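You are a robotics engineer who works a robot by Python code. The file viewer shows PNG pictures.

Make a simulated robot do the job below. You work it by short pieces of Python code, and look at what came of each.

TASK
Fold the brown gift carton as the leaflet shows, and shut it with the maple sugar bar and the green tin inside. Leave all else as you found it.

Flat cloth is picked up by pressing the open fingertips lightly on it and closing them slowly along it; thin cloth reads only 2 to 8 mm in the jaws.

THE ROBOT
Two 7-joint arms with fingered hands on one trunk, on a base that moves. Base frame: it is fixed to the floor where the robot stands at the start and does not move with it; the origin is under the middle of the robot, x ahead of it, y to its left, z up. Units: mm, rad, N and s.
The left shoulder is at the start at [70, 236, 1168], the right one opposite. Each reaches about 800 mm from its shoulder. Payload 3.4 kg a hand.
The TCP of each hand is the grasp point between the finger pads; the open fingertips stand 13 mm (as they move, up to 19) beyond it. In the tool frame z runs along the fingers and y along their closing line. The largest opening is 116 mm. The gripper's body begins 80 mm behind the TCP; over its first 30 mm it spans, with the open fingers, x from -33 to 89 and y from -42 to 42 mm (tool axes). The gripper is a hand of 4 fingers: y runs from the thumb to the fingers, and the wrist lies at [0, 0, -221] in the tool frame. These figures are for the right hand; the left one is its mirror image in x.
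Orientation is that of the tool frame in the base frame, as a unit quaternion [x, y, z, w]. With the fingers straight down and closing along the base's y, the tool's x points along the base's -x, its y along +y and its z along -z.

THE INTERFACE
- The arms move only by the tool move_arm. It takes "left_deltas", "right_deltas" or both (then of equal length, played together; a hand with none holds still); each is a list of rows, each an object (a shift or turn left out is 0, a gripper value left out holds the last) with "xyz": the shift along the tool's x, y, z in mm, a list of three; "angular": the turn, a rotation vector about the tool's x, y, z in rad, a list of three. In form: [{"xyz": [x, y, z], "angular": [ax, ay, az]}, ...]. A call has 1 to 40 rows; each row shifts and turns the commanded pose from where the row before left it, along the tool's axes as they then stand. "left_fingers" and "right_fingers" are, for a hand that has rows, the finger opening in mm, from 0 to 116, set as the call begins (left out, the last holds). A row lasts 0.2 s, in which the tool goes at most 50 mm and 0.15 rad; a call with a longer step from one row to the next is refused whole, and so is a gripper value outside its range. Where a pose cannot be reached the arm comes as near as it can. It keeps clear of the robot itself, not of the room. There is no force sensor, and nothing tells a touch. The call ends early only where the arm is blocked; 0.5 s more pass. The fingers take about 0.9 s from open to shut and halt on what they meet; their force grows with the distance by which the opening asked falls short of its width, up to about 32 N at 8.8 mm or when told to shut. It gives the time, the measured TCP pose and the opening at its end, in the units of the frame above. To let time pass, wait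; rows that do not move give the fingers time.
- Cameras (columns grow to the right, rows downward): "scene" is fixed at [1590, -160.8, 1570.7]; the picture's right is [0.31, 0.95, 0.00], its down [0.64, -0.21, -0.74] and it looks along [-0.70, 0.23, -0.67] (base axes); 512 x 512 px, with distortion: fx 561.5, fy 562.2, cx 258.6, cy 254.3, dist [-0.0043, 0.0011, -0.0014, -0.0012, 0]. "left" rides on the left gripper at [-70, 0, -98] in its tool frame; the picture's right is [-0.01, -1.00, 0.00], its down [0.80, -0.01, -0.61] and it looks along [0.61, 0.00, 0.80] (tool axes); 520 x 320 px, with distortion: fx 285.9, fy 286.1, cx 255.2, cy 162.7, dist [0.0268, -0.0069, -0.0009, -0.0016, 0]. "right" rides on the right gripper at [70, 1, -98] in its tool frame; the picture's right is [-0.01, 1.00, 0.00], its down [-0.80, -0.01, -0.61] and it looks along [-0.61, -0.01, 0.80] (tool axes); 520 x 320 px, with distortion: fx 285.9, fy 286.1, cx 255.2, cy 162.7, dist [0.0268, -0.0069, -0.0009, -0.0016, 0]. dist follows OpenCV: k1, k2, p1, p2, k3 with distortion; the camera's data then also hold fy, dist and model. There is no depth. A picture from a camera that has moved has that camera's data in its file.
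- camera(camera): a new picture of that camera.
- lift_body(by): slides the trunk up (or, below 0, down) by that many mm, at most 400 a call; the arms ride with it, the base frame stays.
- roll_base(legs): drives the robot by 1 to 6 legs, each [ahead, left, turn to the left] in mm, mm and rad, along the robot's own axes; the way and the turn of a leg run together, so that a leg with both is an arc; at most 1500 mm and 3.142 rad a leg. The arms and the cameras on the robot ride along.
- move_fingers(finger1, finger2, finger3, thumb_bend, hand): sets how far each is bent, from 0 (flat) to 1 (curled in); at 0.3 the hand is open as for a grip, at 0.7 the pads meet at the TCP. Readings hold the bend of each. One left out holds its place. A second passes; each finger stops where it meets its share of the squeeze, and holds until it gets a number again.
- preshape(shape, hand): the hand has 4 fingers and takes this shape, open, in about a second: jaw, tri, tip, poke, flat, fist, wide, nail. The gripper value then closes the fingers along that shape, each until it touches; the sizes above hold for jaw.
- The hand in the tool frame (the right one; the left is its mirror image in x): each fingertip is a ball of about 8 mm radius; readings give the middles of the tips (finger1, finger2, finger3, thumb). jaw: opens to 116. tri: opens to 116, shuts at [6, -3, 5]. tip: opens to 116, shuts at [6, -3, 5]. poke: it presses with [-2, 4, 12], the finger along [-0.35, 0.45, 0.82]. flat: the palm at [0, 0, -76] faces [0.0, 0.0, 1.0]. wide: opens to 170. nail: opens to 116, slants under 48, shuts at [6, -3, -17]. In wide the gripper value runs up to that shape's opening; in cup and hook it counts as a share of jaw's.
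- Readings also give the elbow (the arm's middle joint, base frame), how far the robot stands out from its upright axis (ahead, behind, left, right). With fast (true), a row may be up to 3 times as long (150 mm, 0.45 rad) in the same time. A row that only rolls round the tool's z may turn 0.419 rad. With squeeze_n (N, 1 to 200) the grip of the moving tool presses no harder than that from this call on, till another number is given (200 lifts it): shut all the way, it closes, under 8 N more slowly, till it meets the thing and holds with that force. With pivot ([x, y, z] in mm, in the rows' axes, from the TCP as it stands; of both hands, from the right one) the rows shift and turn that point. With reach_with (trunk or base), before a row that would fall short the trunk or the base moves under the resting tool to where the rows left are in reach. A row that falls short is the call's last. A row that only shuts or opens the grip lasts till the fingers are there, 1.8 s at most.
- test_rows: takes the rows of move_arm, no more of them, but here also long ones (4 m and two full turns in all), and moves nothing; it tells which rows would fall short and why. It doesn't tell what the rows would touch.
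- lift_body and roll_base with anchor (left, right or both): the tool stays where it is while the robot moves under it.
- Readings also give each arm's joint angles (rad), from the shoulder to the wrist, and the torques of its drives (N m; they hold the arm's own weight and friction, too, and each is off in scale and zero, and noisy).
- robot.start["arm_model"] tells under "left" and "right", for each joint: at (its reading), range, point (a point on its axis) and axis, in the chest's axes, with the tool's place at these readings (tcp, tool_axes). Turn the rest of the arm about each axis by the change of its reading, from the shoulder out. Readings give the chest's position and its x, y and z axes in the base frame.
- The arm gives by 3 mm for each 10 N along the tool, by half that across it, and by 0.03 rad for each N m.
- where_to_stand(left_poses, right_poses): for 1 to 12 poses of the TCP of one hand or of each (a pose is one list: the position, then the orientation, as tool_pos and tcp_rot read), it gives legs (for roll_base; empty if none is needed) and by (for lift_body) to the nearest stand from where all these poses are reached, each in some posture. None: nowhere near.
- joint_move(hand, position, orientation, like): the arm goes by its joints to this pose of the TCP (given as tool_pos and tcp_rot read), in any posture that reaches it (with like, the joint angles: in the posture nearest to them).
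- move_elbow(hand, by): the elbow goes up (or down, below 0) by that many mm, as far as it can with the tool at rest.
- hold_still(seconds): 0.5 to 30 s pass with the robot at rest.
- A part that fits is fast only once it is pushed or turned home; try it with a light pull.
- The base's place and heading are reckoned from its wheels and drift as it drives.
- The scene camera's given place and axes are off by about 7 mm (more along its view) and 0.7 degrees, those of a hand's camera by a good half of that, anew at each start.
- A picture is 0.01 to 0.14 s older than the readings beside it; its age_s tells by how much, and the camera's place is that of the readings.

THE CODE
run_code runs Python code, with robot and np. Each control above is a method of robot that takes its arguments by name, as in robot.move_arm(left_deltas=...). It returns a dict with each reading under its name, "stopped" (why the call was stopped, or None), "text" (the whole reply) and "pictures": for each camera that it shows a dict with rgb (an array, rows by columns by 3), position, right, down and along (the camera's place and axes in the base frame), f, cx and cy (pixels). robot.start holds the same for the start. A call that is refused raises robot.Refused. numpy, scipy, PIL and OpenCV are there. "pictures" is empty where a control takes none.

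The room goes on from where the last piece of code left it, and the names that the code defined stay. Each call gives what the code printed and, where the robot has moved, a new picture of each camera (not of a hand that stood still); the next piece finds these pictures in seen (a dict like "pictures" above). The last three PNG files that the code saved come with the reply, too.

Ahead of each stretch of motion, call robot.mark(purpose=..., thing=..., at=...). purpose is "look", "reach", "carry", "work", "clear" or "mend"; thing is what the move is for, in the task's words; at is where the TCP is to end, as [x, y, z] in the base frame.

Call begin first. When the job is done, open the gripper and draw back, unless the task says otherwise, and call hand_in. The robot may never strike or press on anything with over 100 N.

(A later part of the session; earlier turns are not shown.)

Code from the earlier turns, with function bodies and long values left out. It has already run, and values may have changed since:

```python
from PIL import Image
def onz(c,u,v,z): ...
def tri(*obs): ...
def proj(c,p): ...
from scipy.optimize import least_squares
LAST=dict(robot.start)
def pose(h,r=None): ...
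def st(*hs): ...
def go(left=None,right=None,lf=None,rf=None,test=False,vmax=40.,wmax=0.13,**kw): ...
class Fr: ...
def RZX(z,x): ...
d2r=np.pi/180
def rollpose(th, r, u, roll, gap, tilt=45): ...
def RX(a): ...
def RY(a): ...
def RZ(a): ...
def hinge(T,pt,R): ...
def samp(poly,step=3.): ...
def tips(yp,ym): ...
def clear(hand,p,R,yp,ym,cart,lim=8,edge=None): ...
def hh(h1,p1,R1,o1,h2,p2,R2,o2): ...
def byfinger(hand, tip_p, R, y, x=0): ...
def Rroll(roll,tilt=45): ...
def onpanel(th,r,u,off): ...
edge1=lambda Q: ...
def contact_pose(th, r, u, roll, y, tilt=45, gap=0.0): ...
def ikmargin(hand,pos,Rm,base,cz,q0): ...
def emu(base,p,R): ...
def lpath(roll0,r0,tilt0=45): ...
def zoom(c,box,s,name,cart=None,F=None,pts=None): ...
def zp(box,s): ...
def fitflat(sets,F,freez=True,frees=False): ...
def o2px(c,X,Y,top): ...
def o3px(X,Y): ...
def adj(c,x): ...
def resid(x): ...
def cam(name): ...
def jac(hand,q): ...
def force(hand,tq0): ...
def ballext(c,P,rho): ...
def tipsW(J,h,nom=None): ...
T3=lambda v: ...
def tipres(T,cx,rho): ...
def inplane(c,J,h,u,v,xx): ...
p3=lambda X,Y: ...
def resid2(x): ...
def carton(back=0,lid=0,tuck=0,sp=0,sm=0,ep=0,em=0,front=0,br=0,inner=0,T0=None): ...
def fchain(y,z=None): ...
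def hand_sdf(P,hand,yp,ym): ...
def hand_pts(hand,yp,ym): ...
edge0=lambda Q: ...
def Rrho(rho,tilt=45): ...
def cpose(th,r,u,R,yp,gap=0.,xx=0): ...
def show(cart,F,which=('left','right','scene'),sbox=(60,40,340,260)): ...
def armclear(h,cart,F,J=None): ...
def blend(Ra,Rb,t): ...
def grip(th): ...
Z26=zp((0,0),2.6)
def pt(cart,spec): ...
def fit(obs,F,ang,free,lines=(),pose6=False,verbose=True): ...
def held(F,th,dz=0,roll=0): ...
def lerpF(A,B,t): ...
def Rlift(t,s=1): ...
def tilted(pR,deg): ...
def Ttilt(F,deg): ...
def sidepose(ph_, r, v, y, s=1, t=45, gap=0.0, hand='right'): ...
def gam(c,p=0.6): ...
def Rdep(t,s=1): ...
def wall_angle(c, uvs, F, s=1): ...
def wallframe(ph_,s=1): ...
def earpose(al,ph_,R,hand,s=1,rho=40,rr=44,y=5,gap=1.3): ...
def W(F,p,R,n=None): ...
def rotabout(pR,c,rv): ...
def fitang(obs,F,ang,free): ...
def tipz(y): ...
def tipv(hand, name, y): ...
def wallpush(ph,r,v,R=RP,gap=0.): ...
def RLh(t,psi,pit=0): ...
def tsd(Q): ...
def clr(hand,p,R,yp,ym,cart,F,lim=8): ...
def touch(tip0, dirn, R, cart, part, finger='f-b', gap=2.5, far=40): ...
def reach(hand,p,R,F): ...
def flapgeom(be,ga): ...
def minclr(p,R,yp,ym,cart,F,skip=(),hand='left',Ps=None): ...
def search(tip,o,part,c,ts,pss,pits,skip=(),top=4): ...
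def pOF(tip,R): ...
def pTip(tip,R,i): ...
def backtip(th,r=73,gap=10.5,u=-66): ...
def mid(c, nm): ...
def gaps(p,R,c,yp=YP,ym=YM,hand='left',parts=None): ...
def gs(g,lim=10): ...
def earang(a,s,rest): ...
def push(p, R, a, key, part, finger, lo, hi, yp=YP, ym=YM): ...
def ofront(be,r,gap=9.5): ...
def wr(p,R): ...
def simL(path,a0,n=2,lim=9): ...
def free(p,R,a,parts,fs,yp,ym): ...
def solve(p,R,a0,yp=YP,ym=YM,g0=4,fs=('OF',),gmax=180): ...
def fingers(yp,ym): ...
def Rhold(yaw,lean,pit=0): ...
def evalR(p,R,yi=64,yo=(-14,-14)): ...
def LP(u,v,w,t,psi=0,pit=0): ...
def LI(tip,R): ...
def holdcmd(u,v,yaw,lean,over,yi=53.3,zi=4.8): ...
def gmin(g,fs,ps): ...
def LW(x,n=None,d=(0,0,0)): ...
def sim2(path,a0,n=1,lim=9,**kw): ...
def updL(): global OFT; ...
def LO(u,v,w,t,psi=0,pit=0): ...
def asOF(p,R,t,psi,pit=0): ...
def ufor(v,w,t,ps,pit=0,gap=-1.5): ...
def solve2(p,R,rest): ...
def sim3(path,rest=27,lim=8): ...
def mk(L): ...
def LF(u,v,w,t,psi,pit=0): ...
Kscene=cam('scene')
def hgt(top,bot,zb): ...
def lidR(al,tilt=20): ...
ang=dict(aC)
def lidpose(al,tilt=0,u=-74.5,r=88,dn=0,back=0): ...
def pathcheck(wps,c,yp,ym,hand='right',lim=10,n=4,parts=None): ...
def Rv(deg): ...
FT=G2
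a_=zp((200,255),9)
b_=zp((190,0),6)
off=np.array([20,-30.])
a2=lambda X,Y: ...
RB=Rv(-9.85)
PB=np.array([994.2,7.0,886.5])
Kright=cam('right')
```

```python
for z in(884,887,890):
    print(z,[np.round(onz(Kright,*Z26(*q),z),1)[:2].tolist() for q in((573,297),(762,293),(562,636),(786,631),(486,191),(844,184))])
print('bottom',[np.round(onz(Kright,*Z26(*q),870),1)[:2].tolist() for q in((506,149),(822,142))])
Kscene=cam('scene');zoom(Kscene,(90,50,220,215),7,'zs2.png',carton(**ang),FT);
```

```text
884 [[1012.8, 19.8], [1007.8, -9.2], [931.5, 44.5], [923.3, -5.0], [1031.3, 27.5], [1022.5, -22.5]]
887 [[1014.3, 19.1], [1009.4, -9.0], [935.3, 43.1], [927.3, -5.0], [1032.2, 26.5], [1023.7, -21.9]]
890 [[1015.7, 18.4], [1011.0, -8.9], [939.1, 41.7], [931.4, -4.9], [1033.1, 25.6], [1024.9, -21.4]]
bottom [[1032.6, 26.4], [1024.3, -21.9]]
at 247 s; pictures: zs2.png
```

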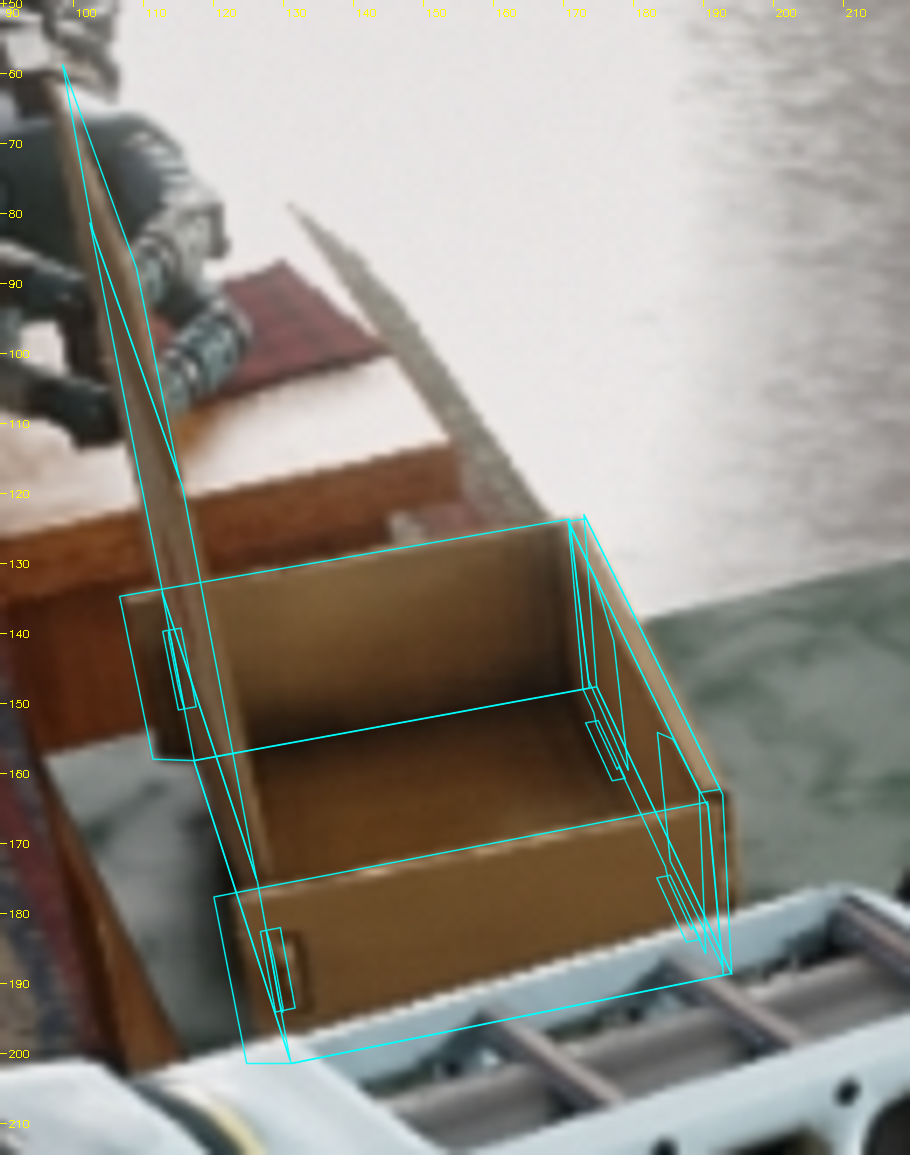

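```python
r=go(right=[(PB,RB,1)],rf=0,squeeze_n=15)
print(LAST['right_width'],LAST['right_fingertips'])
FT=Fr([545,-130,864],3.3*d2r)
RT=Rhold(90,0)
wR=[(PB+[-3,0,25],RB,1),(PB+[-40,-4,70],RB,2),W(FT,[150,72,104],Rhold(88,0),7),W(FT,[0,66,96],RT,4)]
r=go(right=wR+[W(FT,[-15,62,17],RT,3)],test=True)
```

```text
45.4 [[19.5, 30.1, 5.4], [-19.4, 30.0, 3.3], [-19.3, -30.2, 4.3], [18.8, -30.1, 4.1]]
17 rows: every row is in reach
right fingertips at the last pose, as now bent (base frame): [[547.0, -97.0, 876.0], [509.0, -99.0, 877.0], [506.0, -39.0, 877.0], [544.0, -37.0, 877.0]]
at 248 s; pictures: scene, right
```

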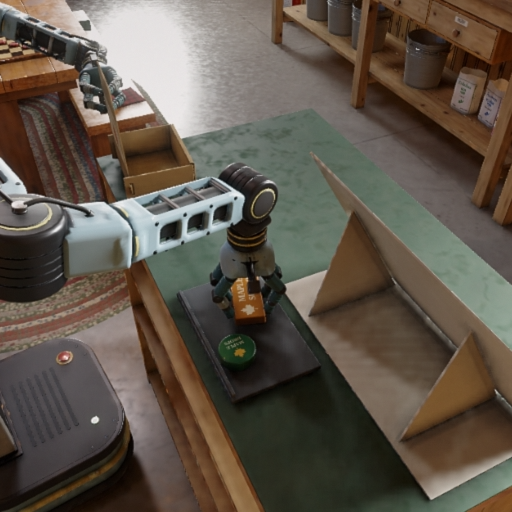

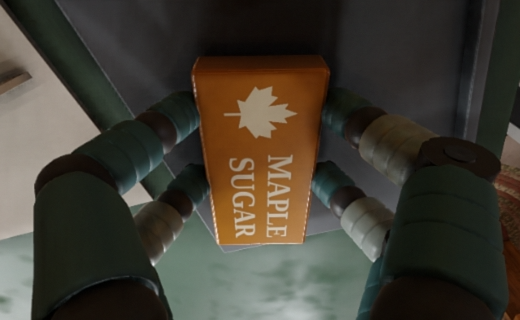

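```python
robot.mark(purpose='carry',thing='maple sugar bar',at=[float(x) for x in FT.p([-15,62,17])])
go(right=wR)
st();print(LAST['right_elbow'],FT.inv(LAST['right_elbow']))
show(carton(**ang),FT,sbox=(40,40,280,250))
```

```text
left pos [ 467.8 -136.7 1015. ] err [-0.325 -1.764  0.   ] rot err [-0.006 -0.    -0.004] w 1.2 
   q [1.285, 1.087, -1.71, 1.848, -0.03, 1.014, -0.398] tq [9.1, 1.05, 6.14, 2.11, 0.8, 0.37, 0.09]
right pos [538.1 -65.1 961. ] err [-3.101 -0.991  1.   ] rot err [-0.002 -0.     0.   ] w 44.9 
   q [1.417, 0.374, -1.365, 1.723, -1.693, 1.737, 1.518] tq [12.84, 0.24, 6.41, 0.95, -0.11, -0.05, -0.07]
base [625.6, -491.0, 1.826] chest [623.8, -490.4, 1169.3] t 251.7
[837.8, -90.8, 1135.2] [294.571  22.28  271.2  ]
at 252 s; pictures: scene, right, left, zleft.png, zright.png, zscene.png
```

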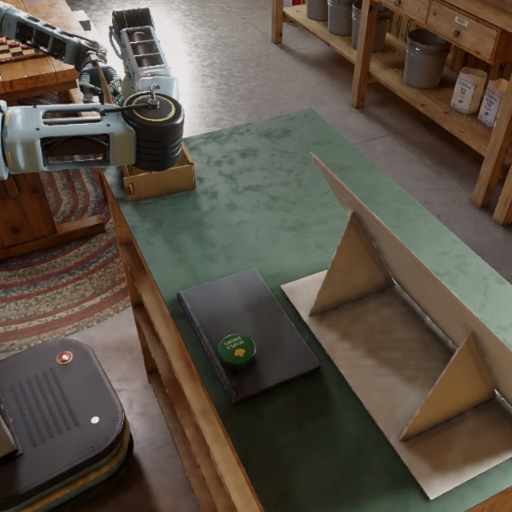

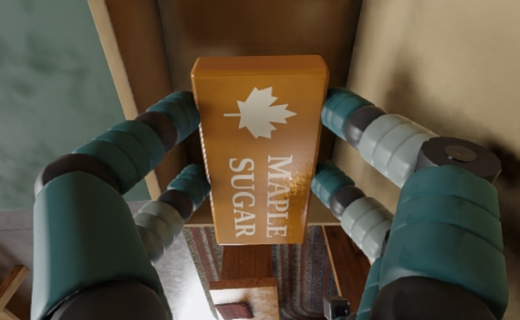

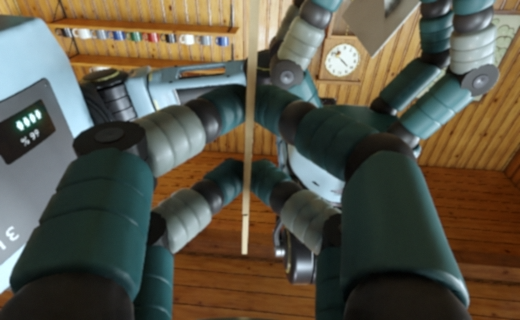

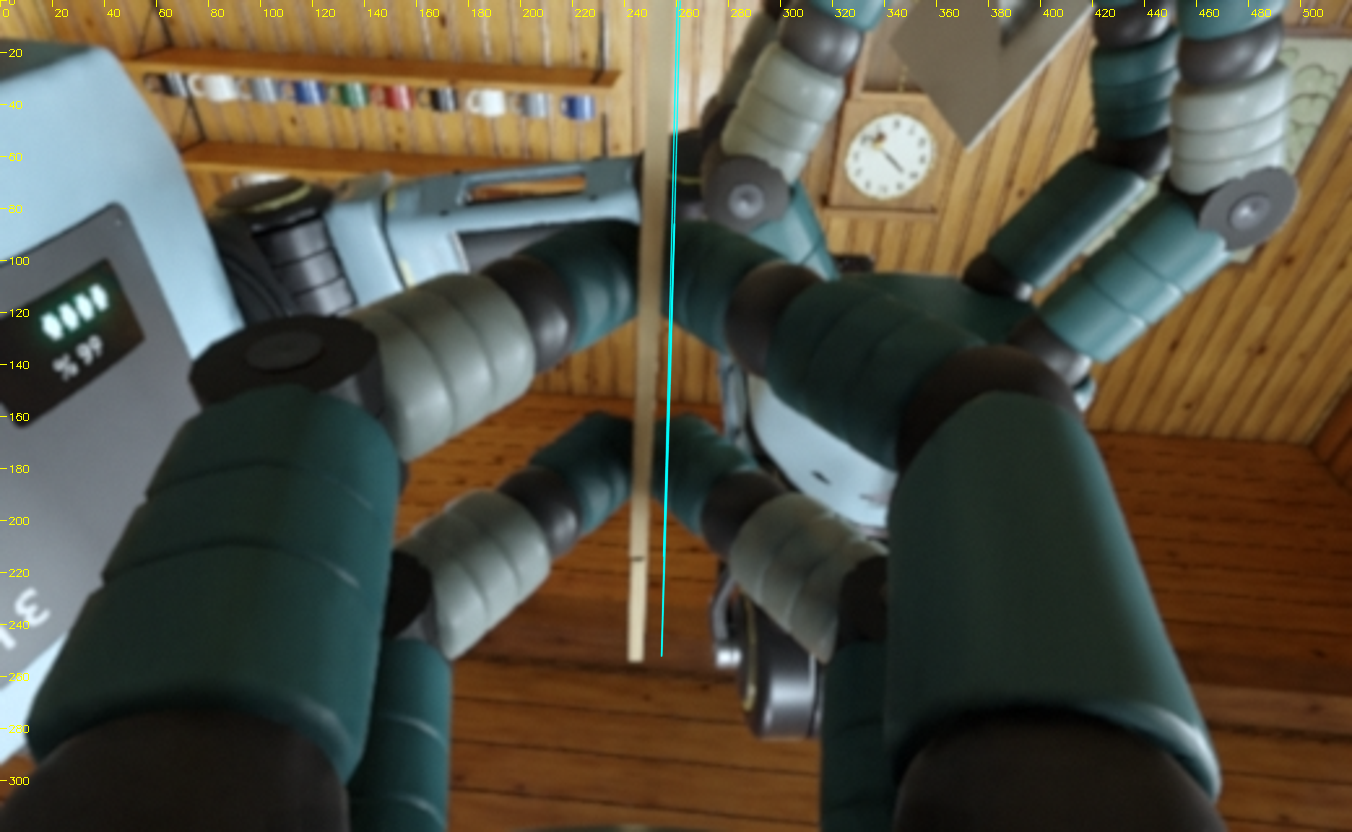

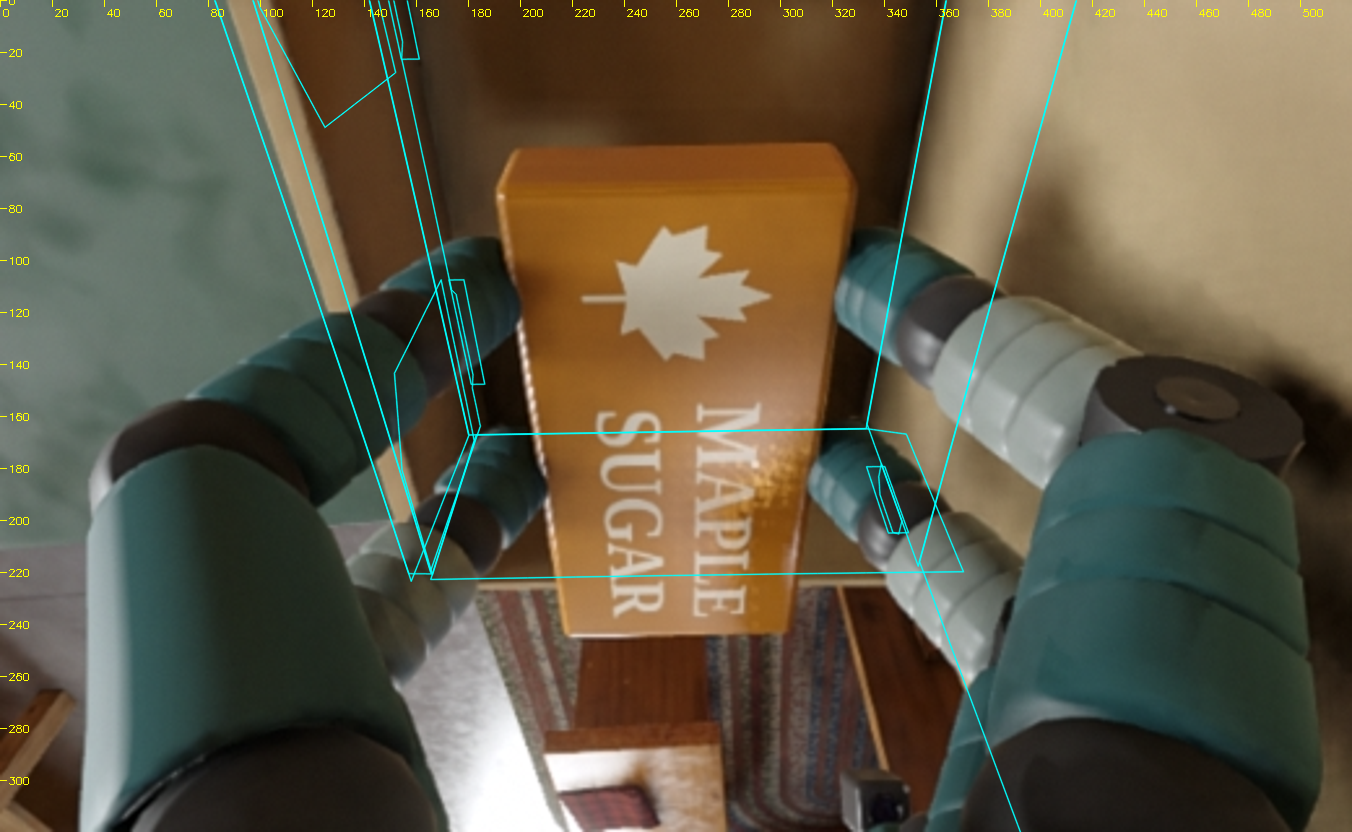

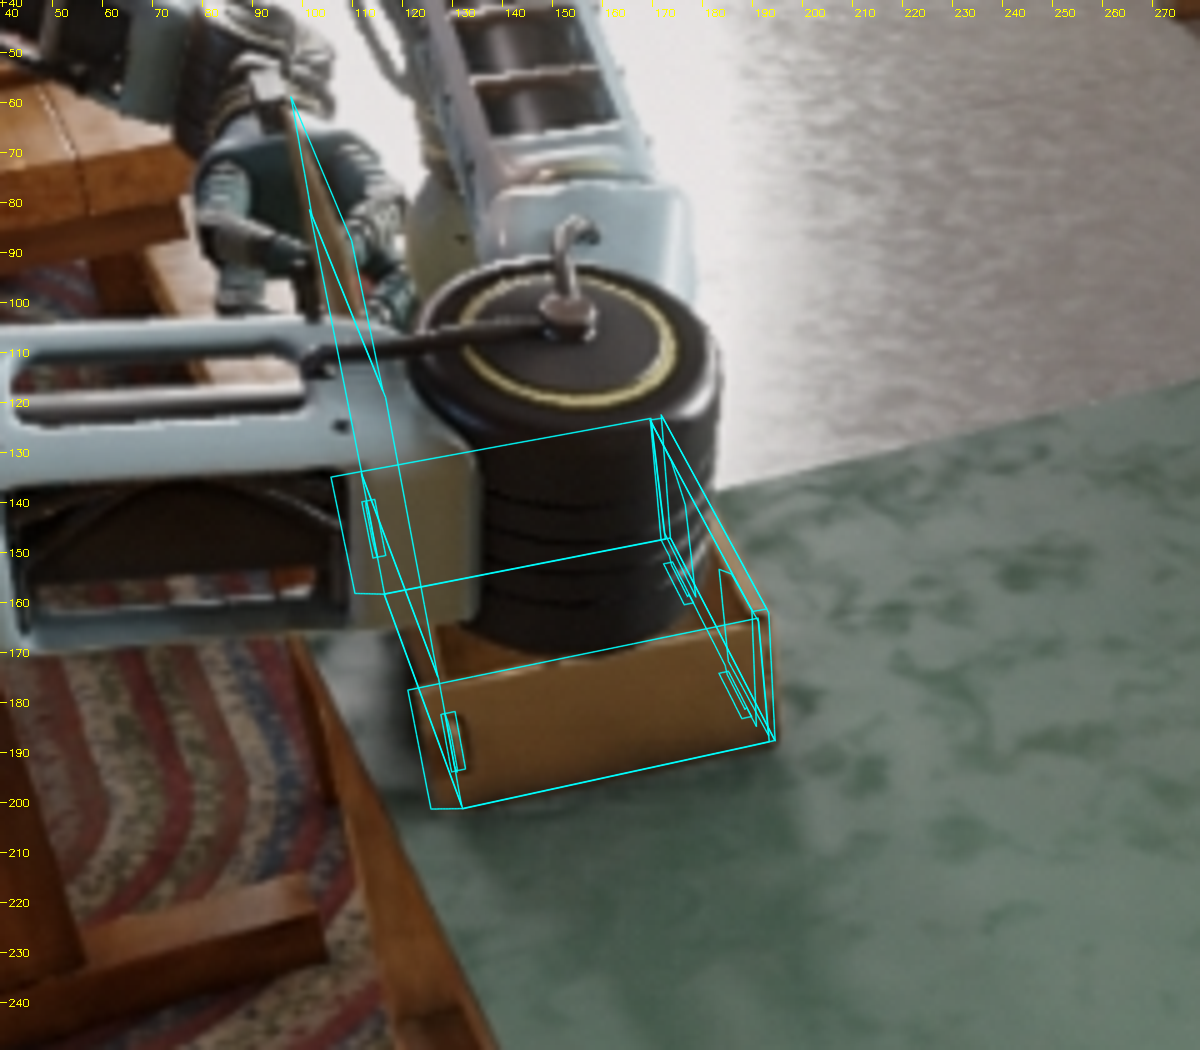

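```python
for nm,qs,w in(('front in',((270,0),(357,310),(421,505)),65.5),('front out',((228,0),(325,308),(392,505)),65.5),('side in',((830,574),(520,580)),63),('side out',((830,586),(520,590)),63),('back crease',((945,0),(903,205)),0),('floor front',((405,0),(455,225)),0)):
    print(nm,[np.round(FT.inv(onz(Kright,*Z26(*q),864+w)),1).tolist() for q in qs])
print(FT.inv(pose('right')[0]),FT.inv(pose('left')[0]))
for y in(30,33,35,37): print(y,np.round(fingers(y,y)['f+a'],1).tolist())
zoom(gam(Kright,.6),(60,0,420,240),4,'zr2.png');
```

```text
front in [[49.9, 126.2, 65.5], [-3.6, 127.5, 65.5], [-56.6, 126.2, 65.5]]
front out [[50.0, 132.6, 65.5], [-3.0, 133.6, 65.5], [-56.4, 133.1, 65.5]]
side in [[-86.4, 23.2, 63.0], [-87.0, 106.7, 63.0]]
side out [[-91.3, 22.7, 63.0], [-91.0, 107.2, 63.0]]
back crease [[39.2, 0.1, 0.0], [-9.2, 1.1, 0.0]]
floor front [[41.2, 125.2, 0.0], [-12.7, 124.1, 0.0]]
[-3.153 65.19  97.   ] [-77.458  -2.245 151.   ]
30 [[19.0, 26.0, -80.0], [19.0, 46.4, -41.0], [19.0, 30.0, 8.3]]
33 [[19.0, 26.0, -80.0], [19.0, 47.8, -41.8], [19.0, 33.0, 8.1]]
35 [[19.0, 26.0, -80.0], [19.0, 48.6, -42.2], [19.0, 35.0, 7.9]]
37 [[19.0, 26.0, -80.0], [19.0, 49.4, -42.7], [19.0, 37.0, 7.8]]
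at 252 s; pictures: zr2.png
```

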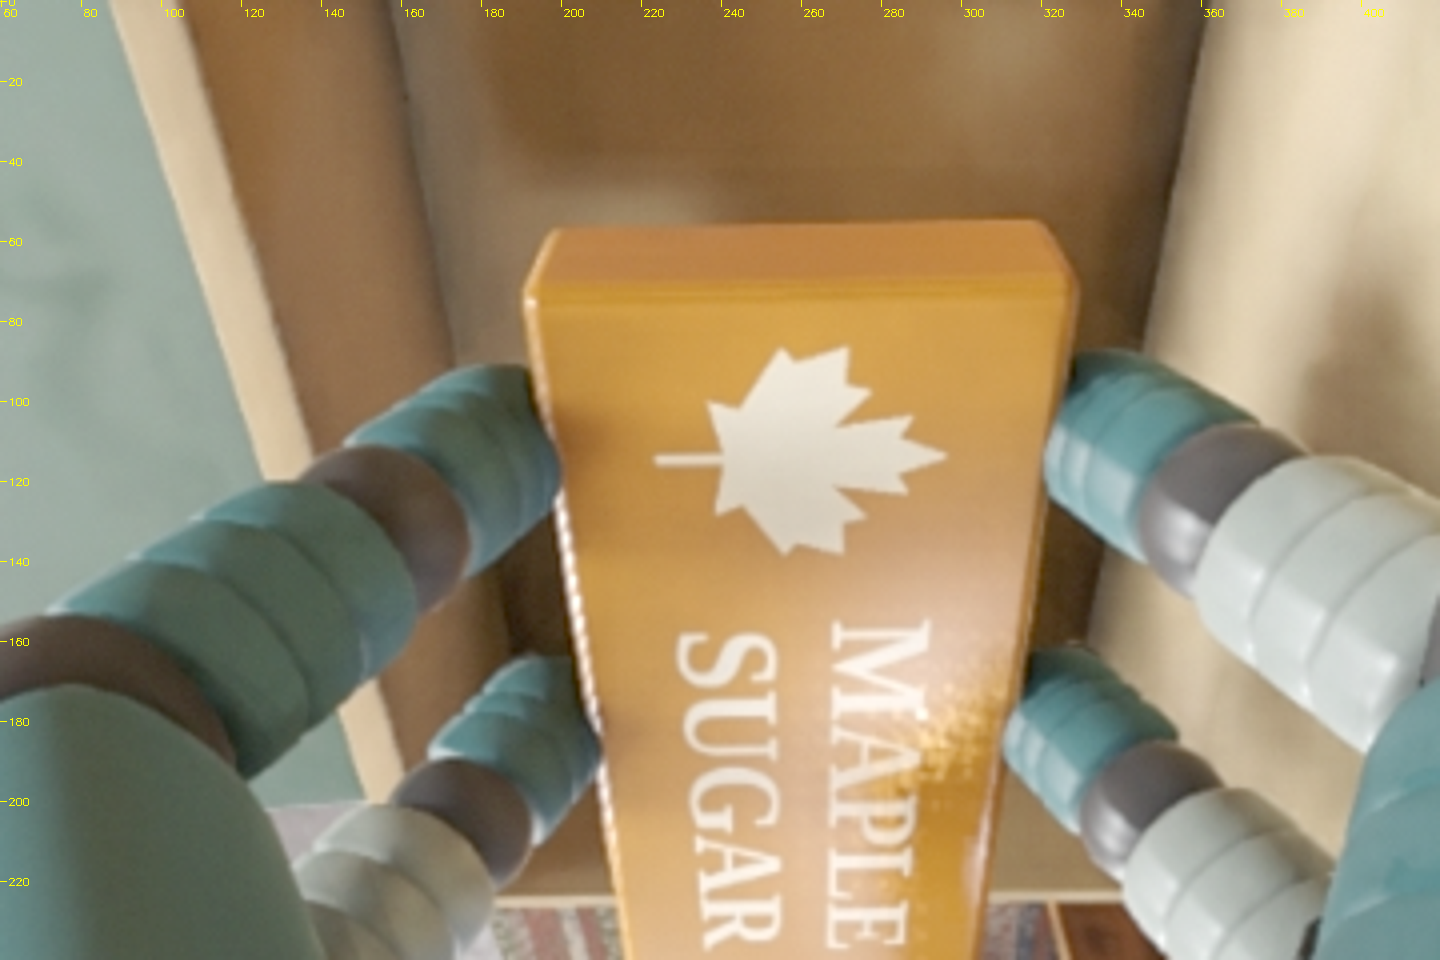

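```python
go(right=[W(FT,[-11,64.3,76],RT,1),W(FT,[-13.5,64,45],RT,2),W(FT,[-13.5,64,24],RT,1),W(FT,[-13.5,64,16],RT,1)])
st();print(FT.inv(pose('right')[0]),FT.inv(LAST['right_elbow']))
show(carton(**ang),FT,which=('left','right'))
```

```text
left pos [ 467.8 -136.9 1014.8] err [-0.325 -1.964 -0.2  ] rot err [-0.004 -0.     0.   ] w 1.2 
   q [1.283, 1.087, -1.71, 1.848, -0.03, 1.014, -0.4] tq [9.23, 1.04, 6.49, 2.29, 0.95, 0.49, 0.07]
right pos [526.7 -65.2 881.3] err [-1.138  1.683  1.3  ] rot err [-0.     0.004  0.004] w 44.9 
   q [1.304, 0.333, -1.473, 1.653, -1.822, 1.595, 1.496] tq [12.49, -0.14, 5.82, 1.55, -0.11, -0.09, -0.06]
base [625.6, -491.0, 1.826] chest [623.9, -490.5, 1169.4] t 253.2
[-14.54   65.746  17.3  ] [288.42   14.622 238.6  ]
at 253 s; pictures: scene, right, zleft.png, zright.png
```

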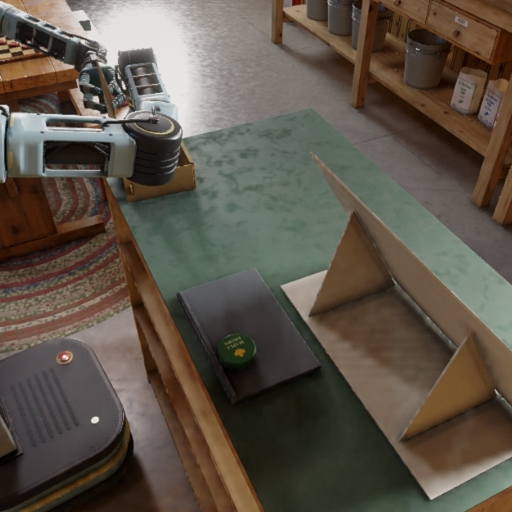

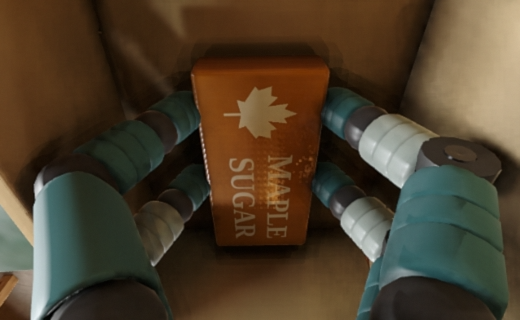

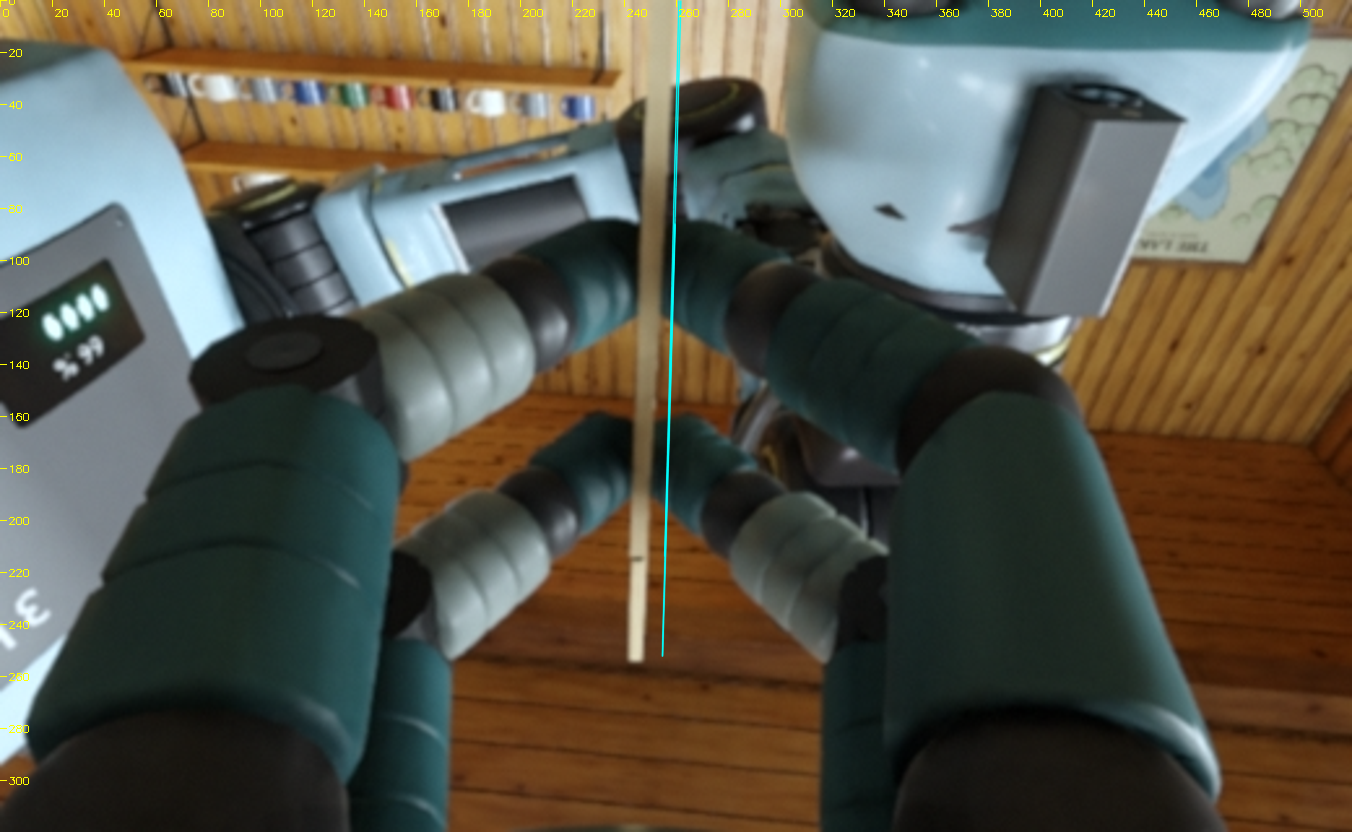

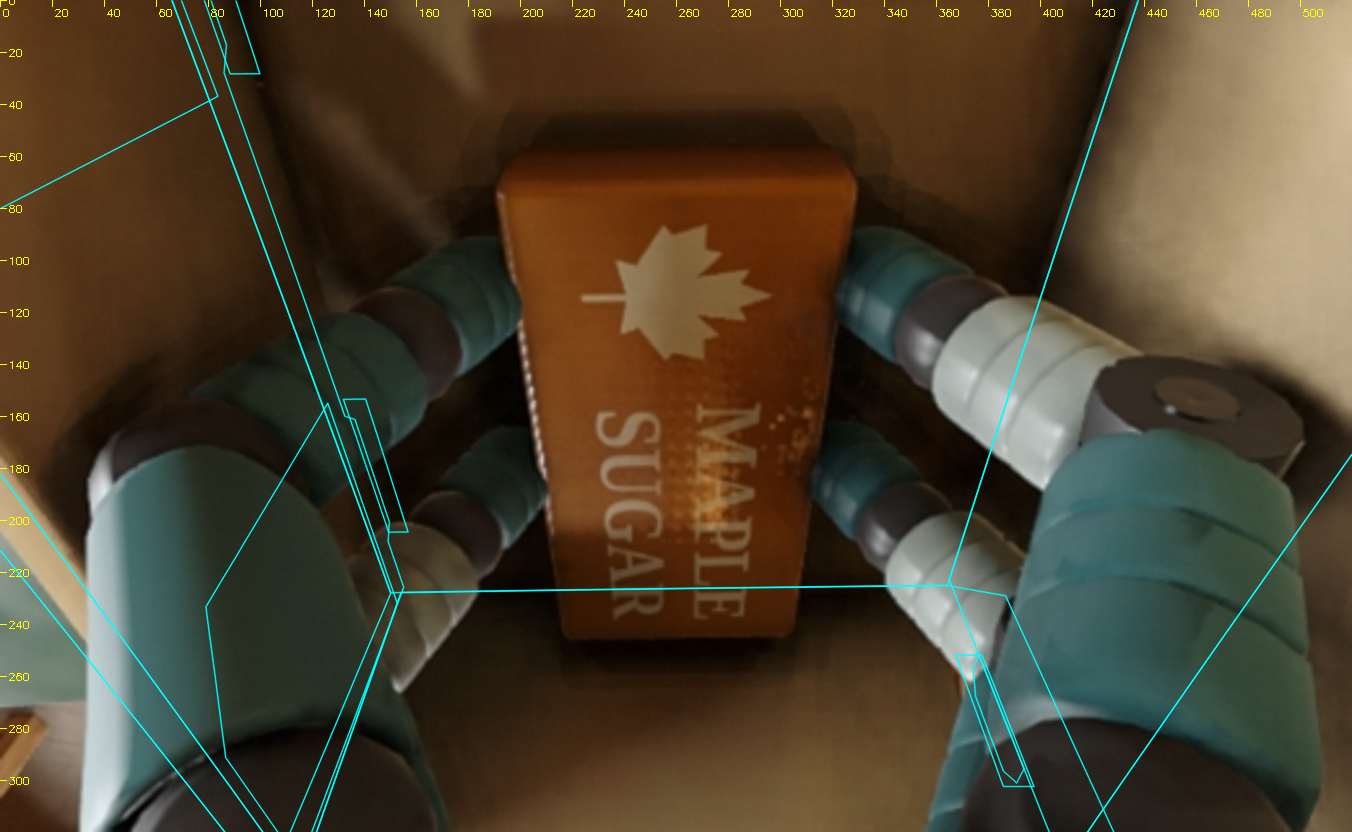

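```python
robot.mark(purpose='clear',thing='maple sugar bar',at=[float(x) for x in FT.p([-10,63,90])])
go(right=[W(FT,[-13.5,62.5,16.5],RT,1)],rf=56)
print(LAST['right_width'],LAST['right_fingertips'])
go(right=[W(FT,[-13.5,62.5,30],RT,1),W(FT,[-8,64,70],RT,1),W(FT,[30,68,100],RT,1)])
print(FT.inv(pose('right')[0]))
show(carton(**ang),FT,which=('right',))
```

```text
55.0 [[18.7, 34.9, 4.5], [-19.1, 35.6, 3.6], [-19.1, -34.6, 5.0], [19.1, -34.8, 4.1]]
[29.241 67.629 99.8  ]
at 256 s; pictures: scene, right, left, zright.png
```

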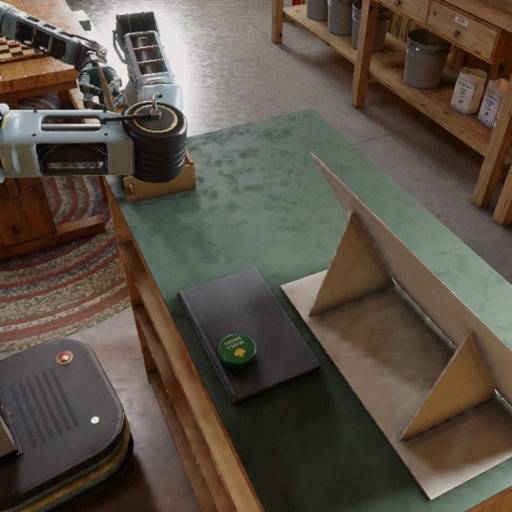

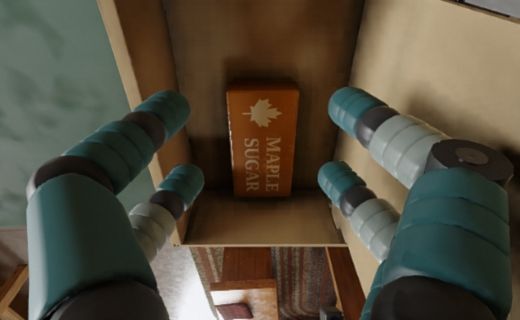

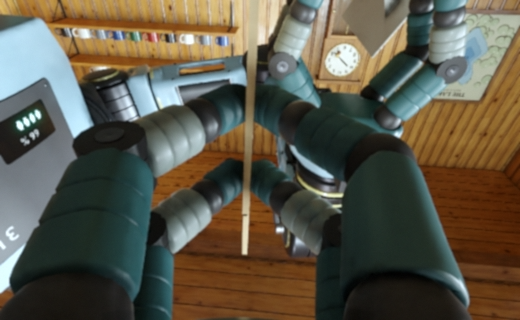

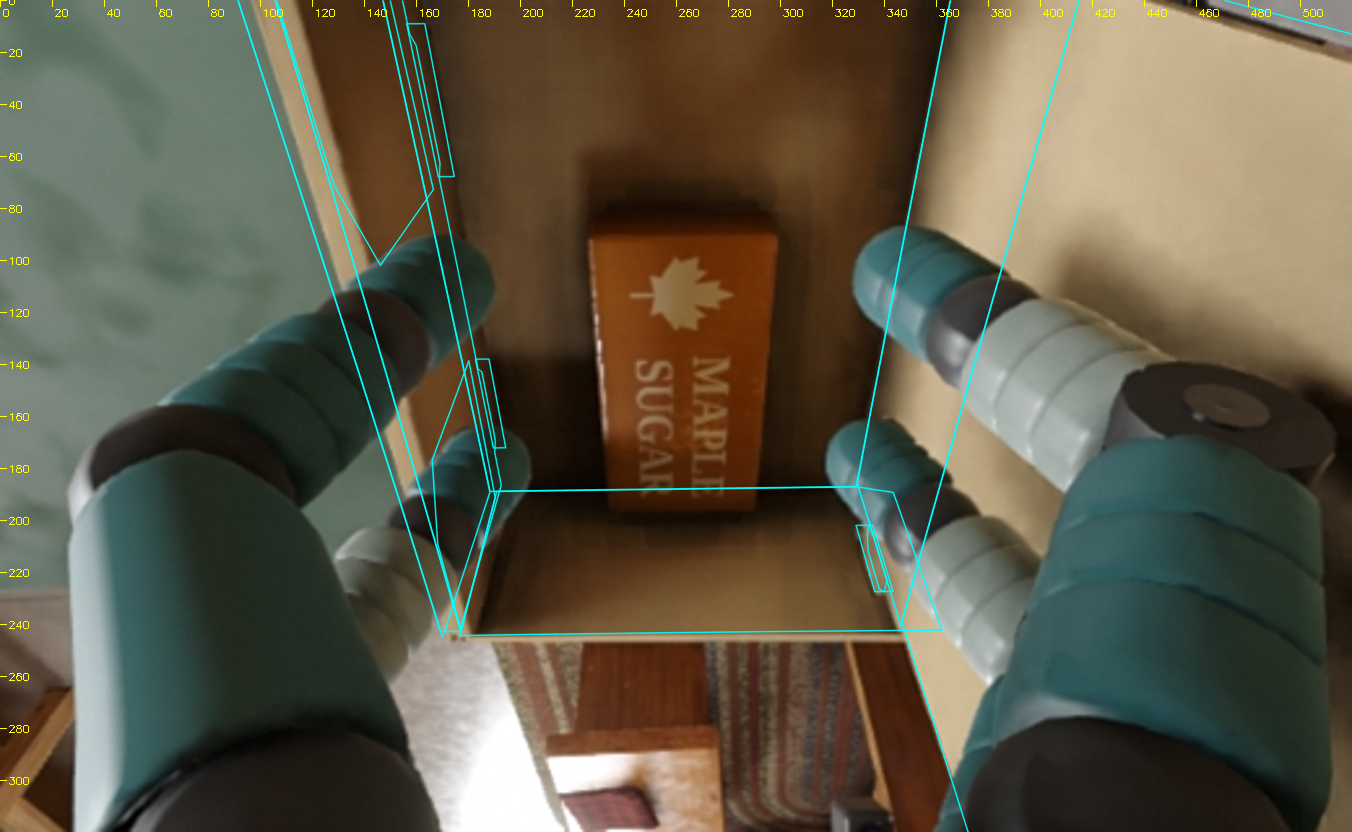

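```python
print('bar',[np.round(FT.inv(onz(Kright,*Z26(*q),881)),1).tolist() for q in((588,237),(779,234),(611,513),(755,511))])
RN=Rv(0)
robot.mark(purpose='reach',thing='green tin',at=[1082,-35,887])
go(right=[(np.array([760,-45,972.]),Rv(2),5),(np.array([1030,-37,958.]),RN,7),(np.array([1074,-36,935.]),RN,2)],rf=72)
st('right')
Kright=cam('right');zoom(gam(Kright,.7),(0,0,520,320),2.6,'zright.png');
```

```text
bar [[18.6, 88.1, 17.0], [18.7, 38.3, 17.0], [-81.2, 88.0, 17.0], [-81.1, 38.6, 17.0]]
right pos [1076.3  -35.7  936.5] err [2.3 0.3 1.5] rot err [-0.004 -0.002  0.004] w 72.6 
   q [1.237, 1.843, -1.346, 1.789, -1.506, 1.459, 0.204] tq [4.15, 3.37, 5.92, -0.34, -0.07, 0.05, -0.05]
base [625.6, -491.0, 1.826] chest [624.8, -491.4, 1169.8] t 260.2
at 260 s; pictures: scene, right, left, zright.png
```

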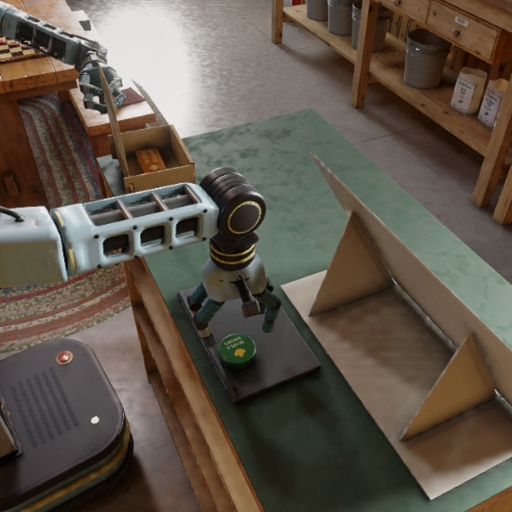

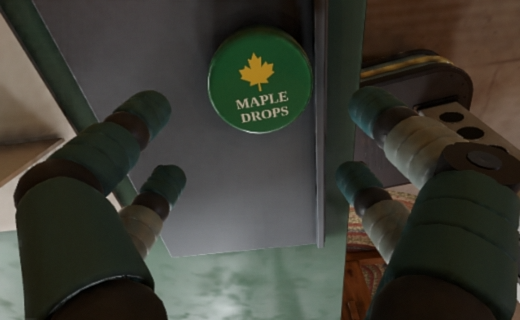

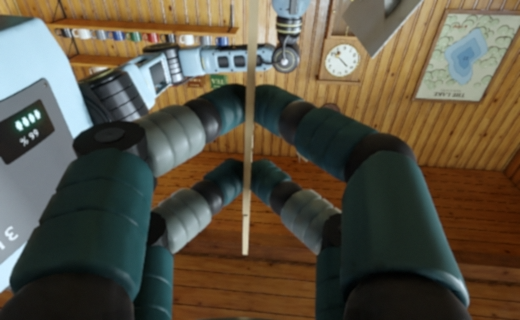

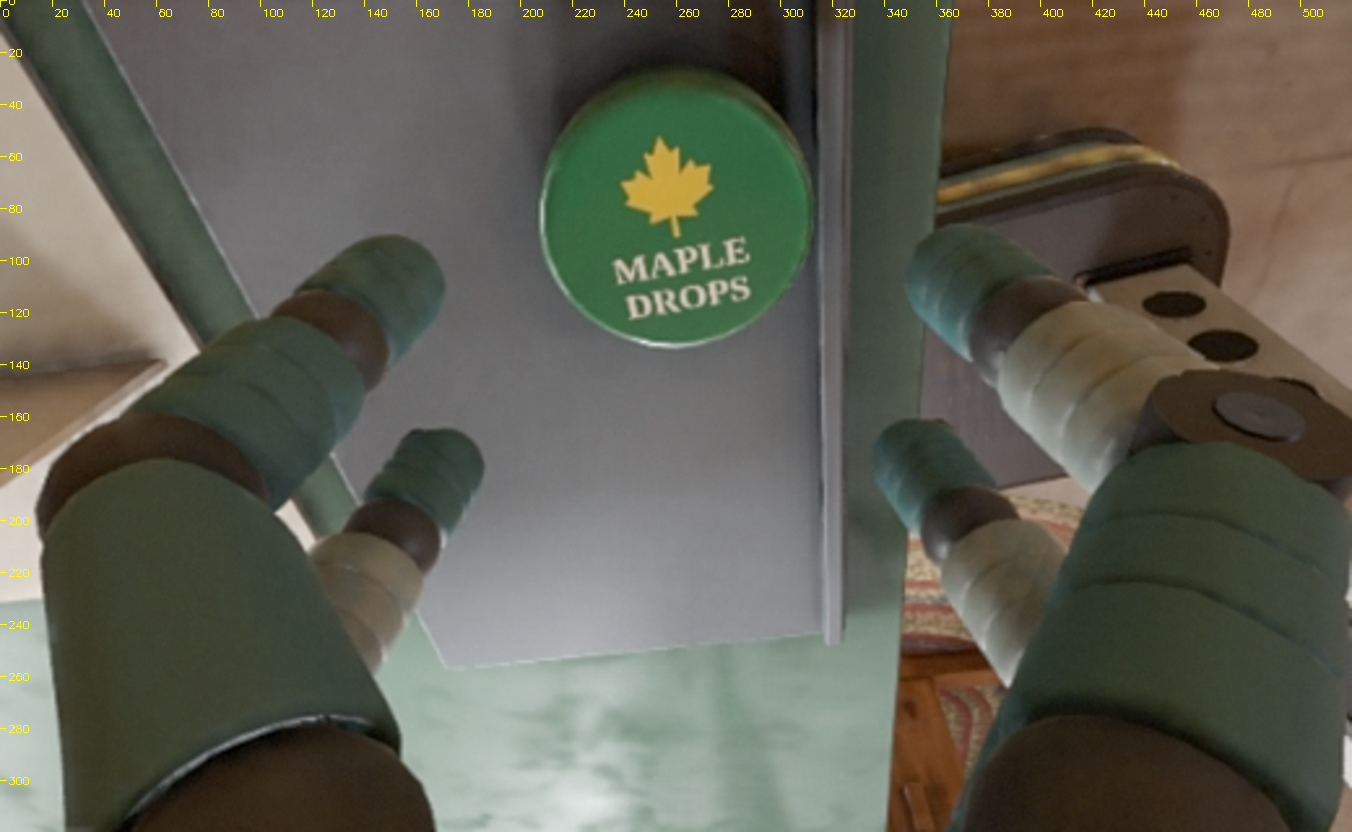

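```python
P=np.array([onz(Kright,*Z26(*q),888.5)[:2] for q in((540,215),(813,205),(672,348),(578,310),(770,308),(575,125),(775,118),(676,82))])
rr=least_squares(lambda x:np.linalg.norm(P-x[:2],axis=1)-x[2],[1080,-35,28]);print(rr.x,rr.fun)
for z in(870,873,876): print(z,[np.round(onz(Kright,*Z26(*q),z),1)[:2].tolist() for q in((826,644),(843,643),(822,632),(446,668),(820,200),(852,200),(818,0),(853,0))])
zoom(gam(Kright,.6),(290,200,360,270),12,'zr2.png')
Kscene=cam('scene');zoom(gam(Kscene,.5),(205,355,265,415),14,'zs2.png');
```

```text
[1082.608  -37.723   28.766] [-0.312 -0.04   0.227  0.268 -0.411  0.002  0.385 -0.121]
870 [[915.8, -91.8], [916.3, -97.9], [922.8, -89.6], [905.0, 48.9], [1081.4, -71.3], [1081.3, -78.7], [1121.6, -66.4], [1121.4, -73.3]]
873 [[919.9, -90.8], [920.4, -96.8], [926.7, -88.6], [909.3, 47.4], [1082.6, -70.7], [1082.4, -78.0], [1122.0, -65.8], [1121.8, -72.6]]
876 [[924.0, -89.8], [924.4, -95.7], [930.7, -87.6], [913.5, 45.9], [1083.7, -70.1], [1083.5, -77.2], [1122.4, -65.3], [1122.2, -72.0]]
at 260 s; pictures: zr2.png, zs2.png
```

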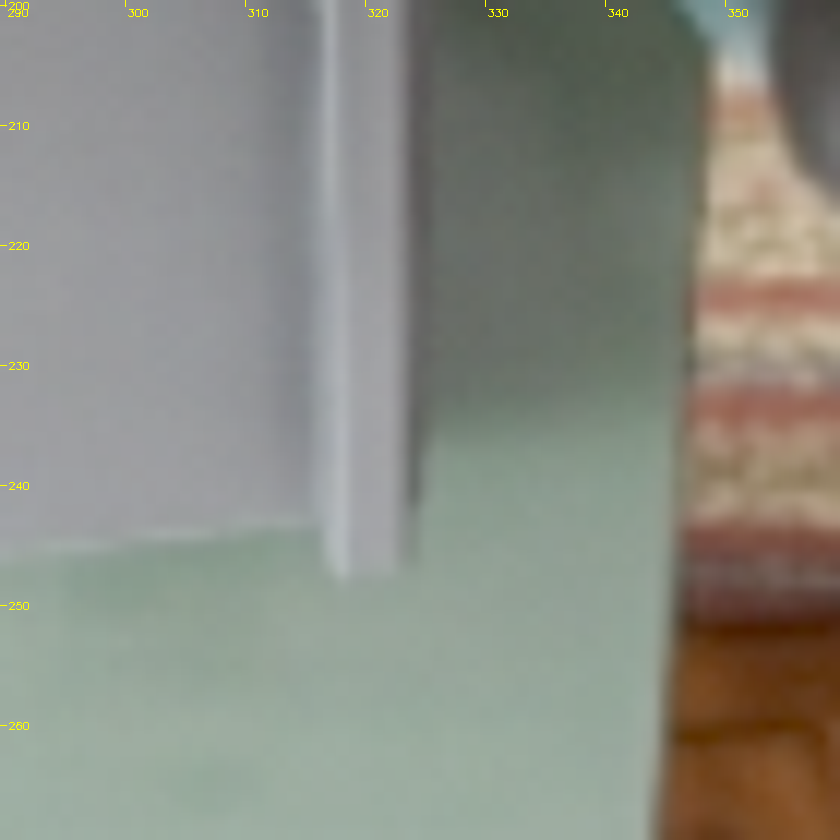

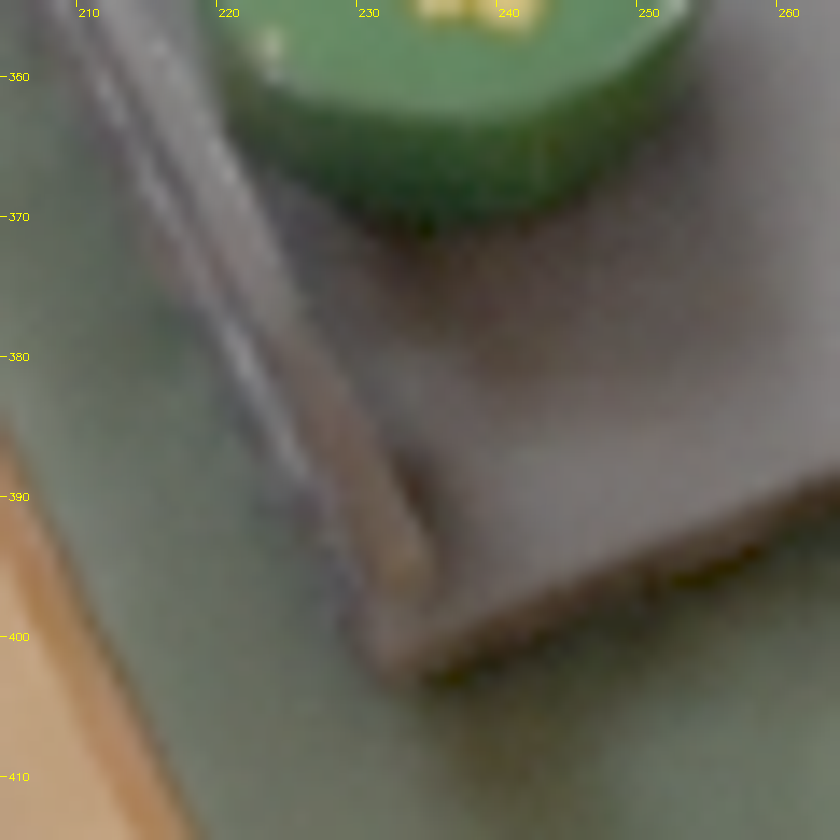

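```python
PT=np.array([1081.2,-38.4,888.7]);RN=Rv(3)
go(right=[(PT+[-1,0,16],RN,2),(PT,RN,2)],rf=62)
st('right');print(LAST['right_fingertips'])
K1=Kright;Kright=cam('right');zoom(gam(Kright,.7),(0,0,520,320),2.6,'zright.png');
```

```text
right pos [1082.2  -37.6  889.6] err [1.  0.8 0.9] rot err [ 0.    -0.004  0.002] w 61.6 
   q [1.173, 1.824, -1.436, 1.756, -1.522, 1.306, 0.133] tq [4.13, 4.03, 5.39, -0.8, -0.09, -0.12, -0.03]
base [625.6, -491.0, 1.826] chest [624.8, -491.5, 1169.8] t 261.5
[[19.2, 38.6, 5.3], [-18.4, 38.7, 5.4], [-18.9, -38.8, 4.8], [18.3, -38.7, 5.3]]
at 262 s; pictures: scene, right, zright.png
```

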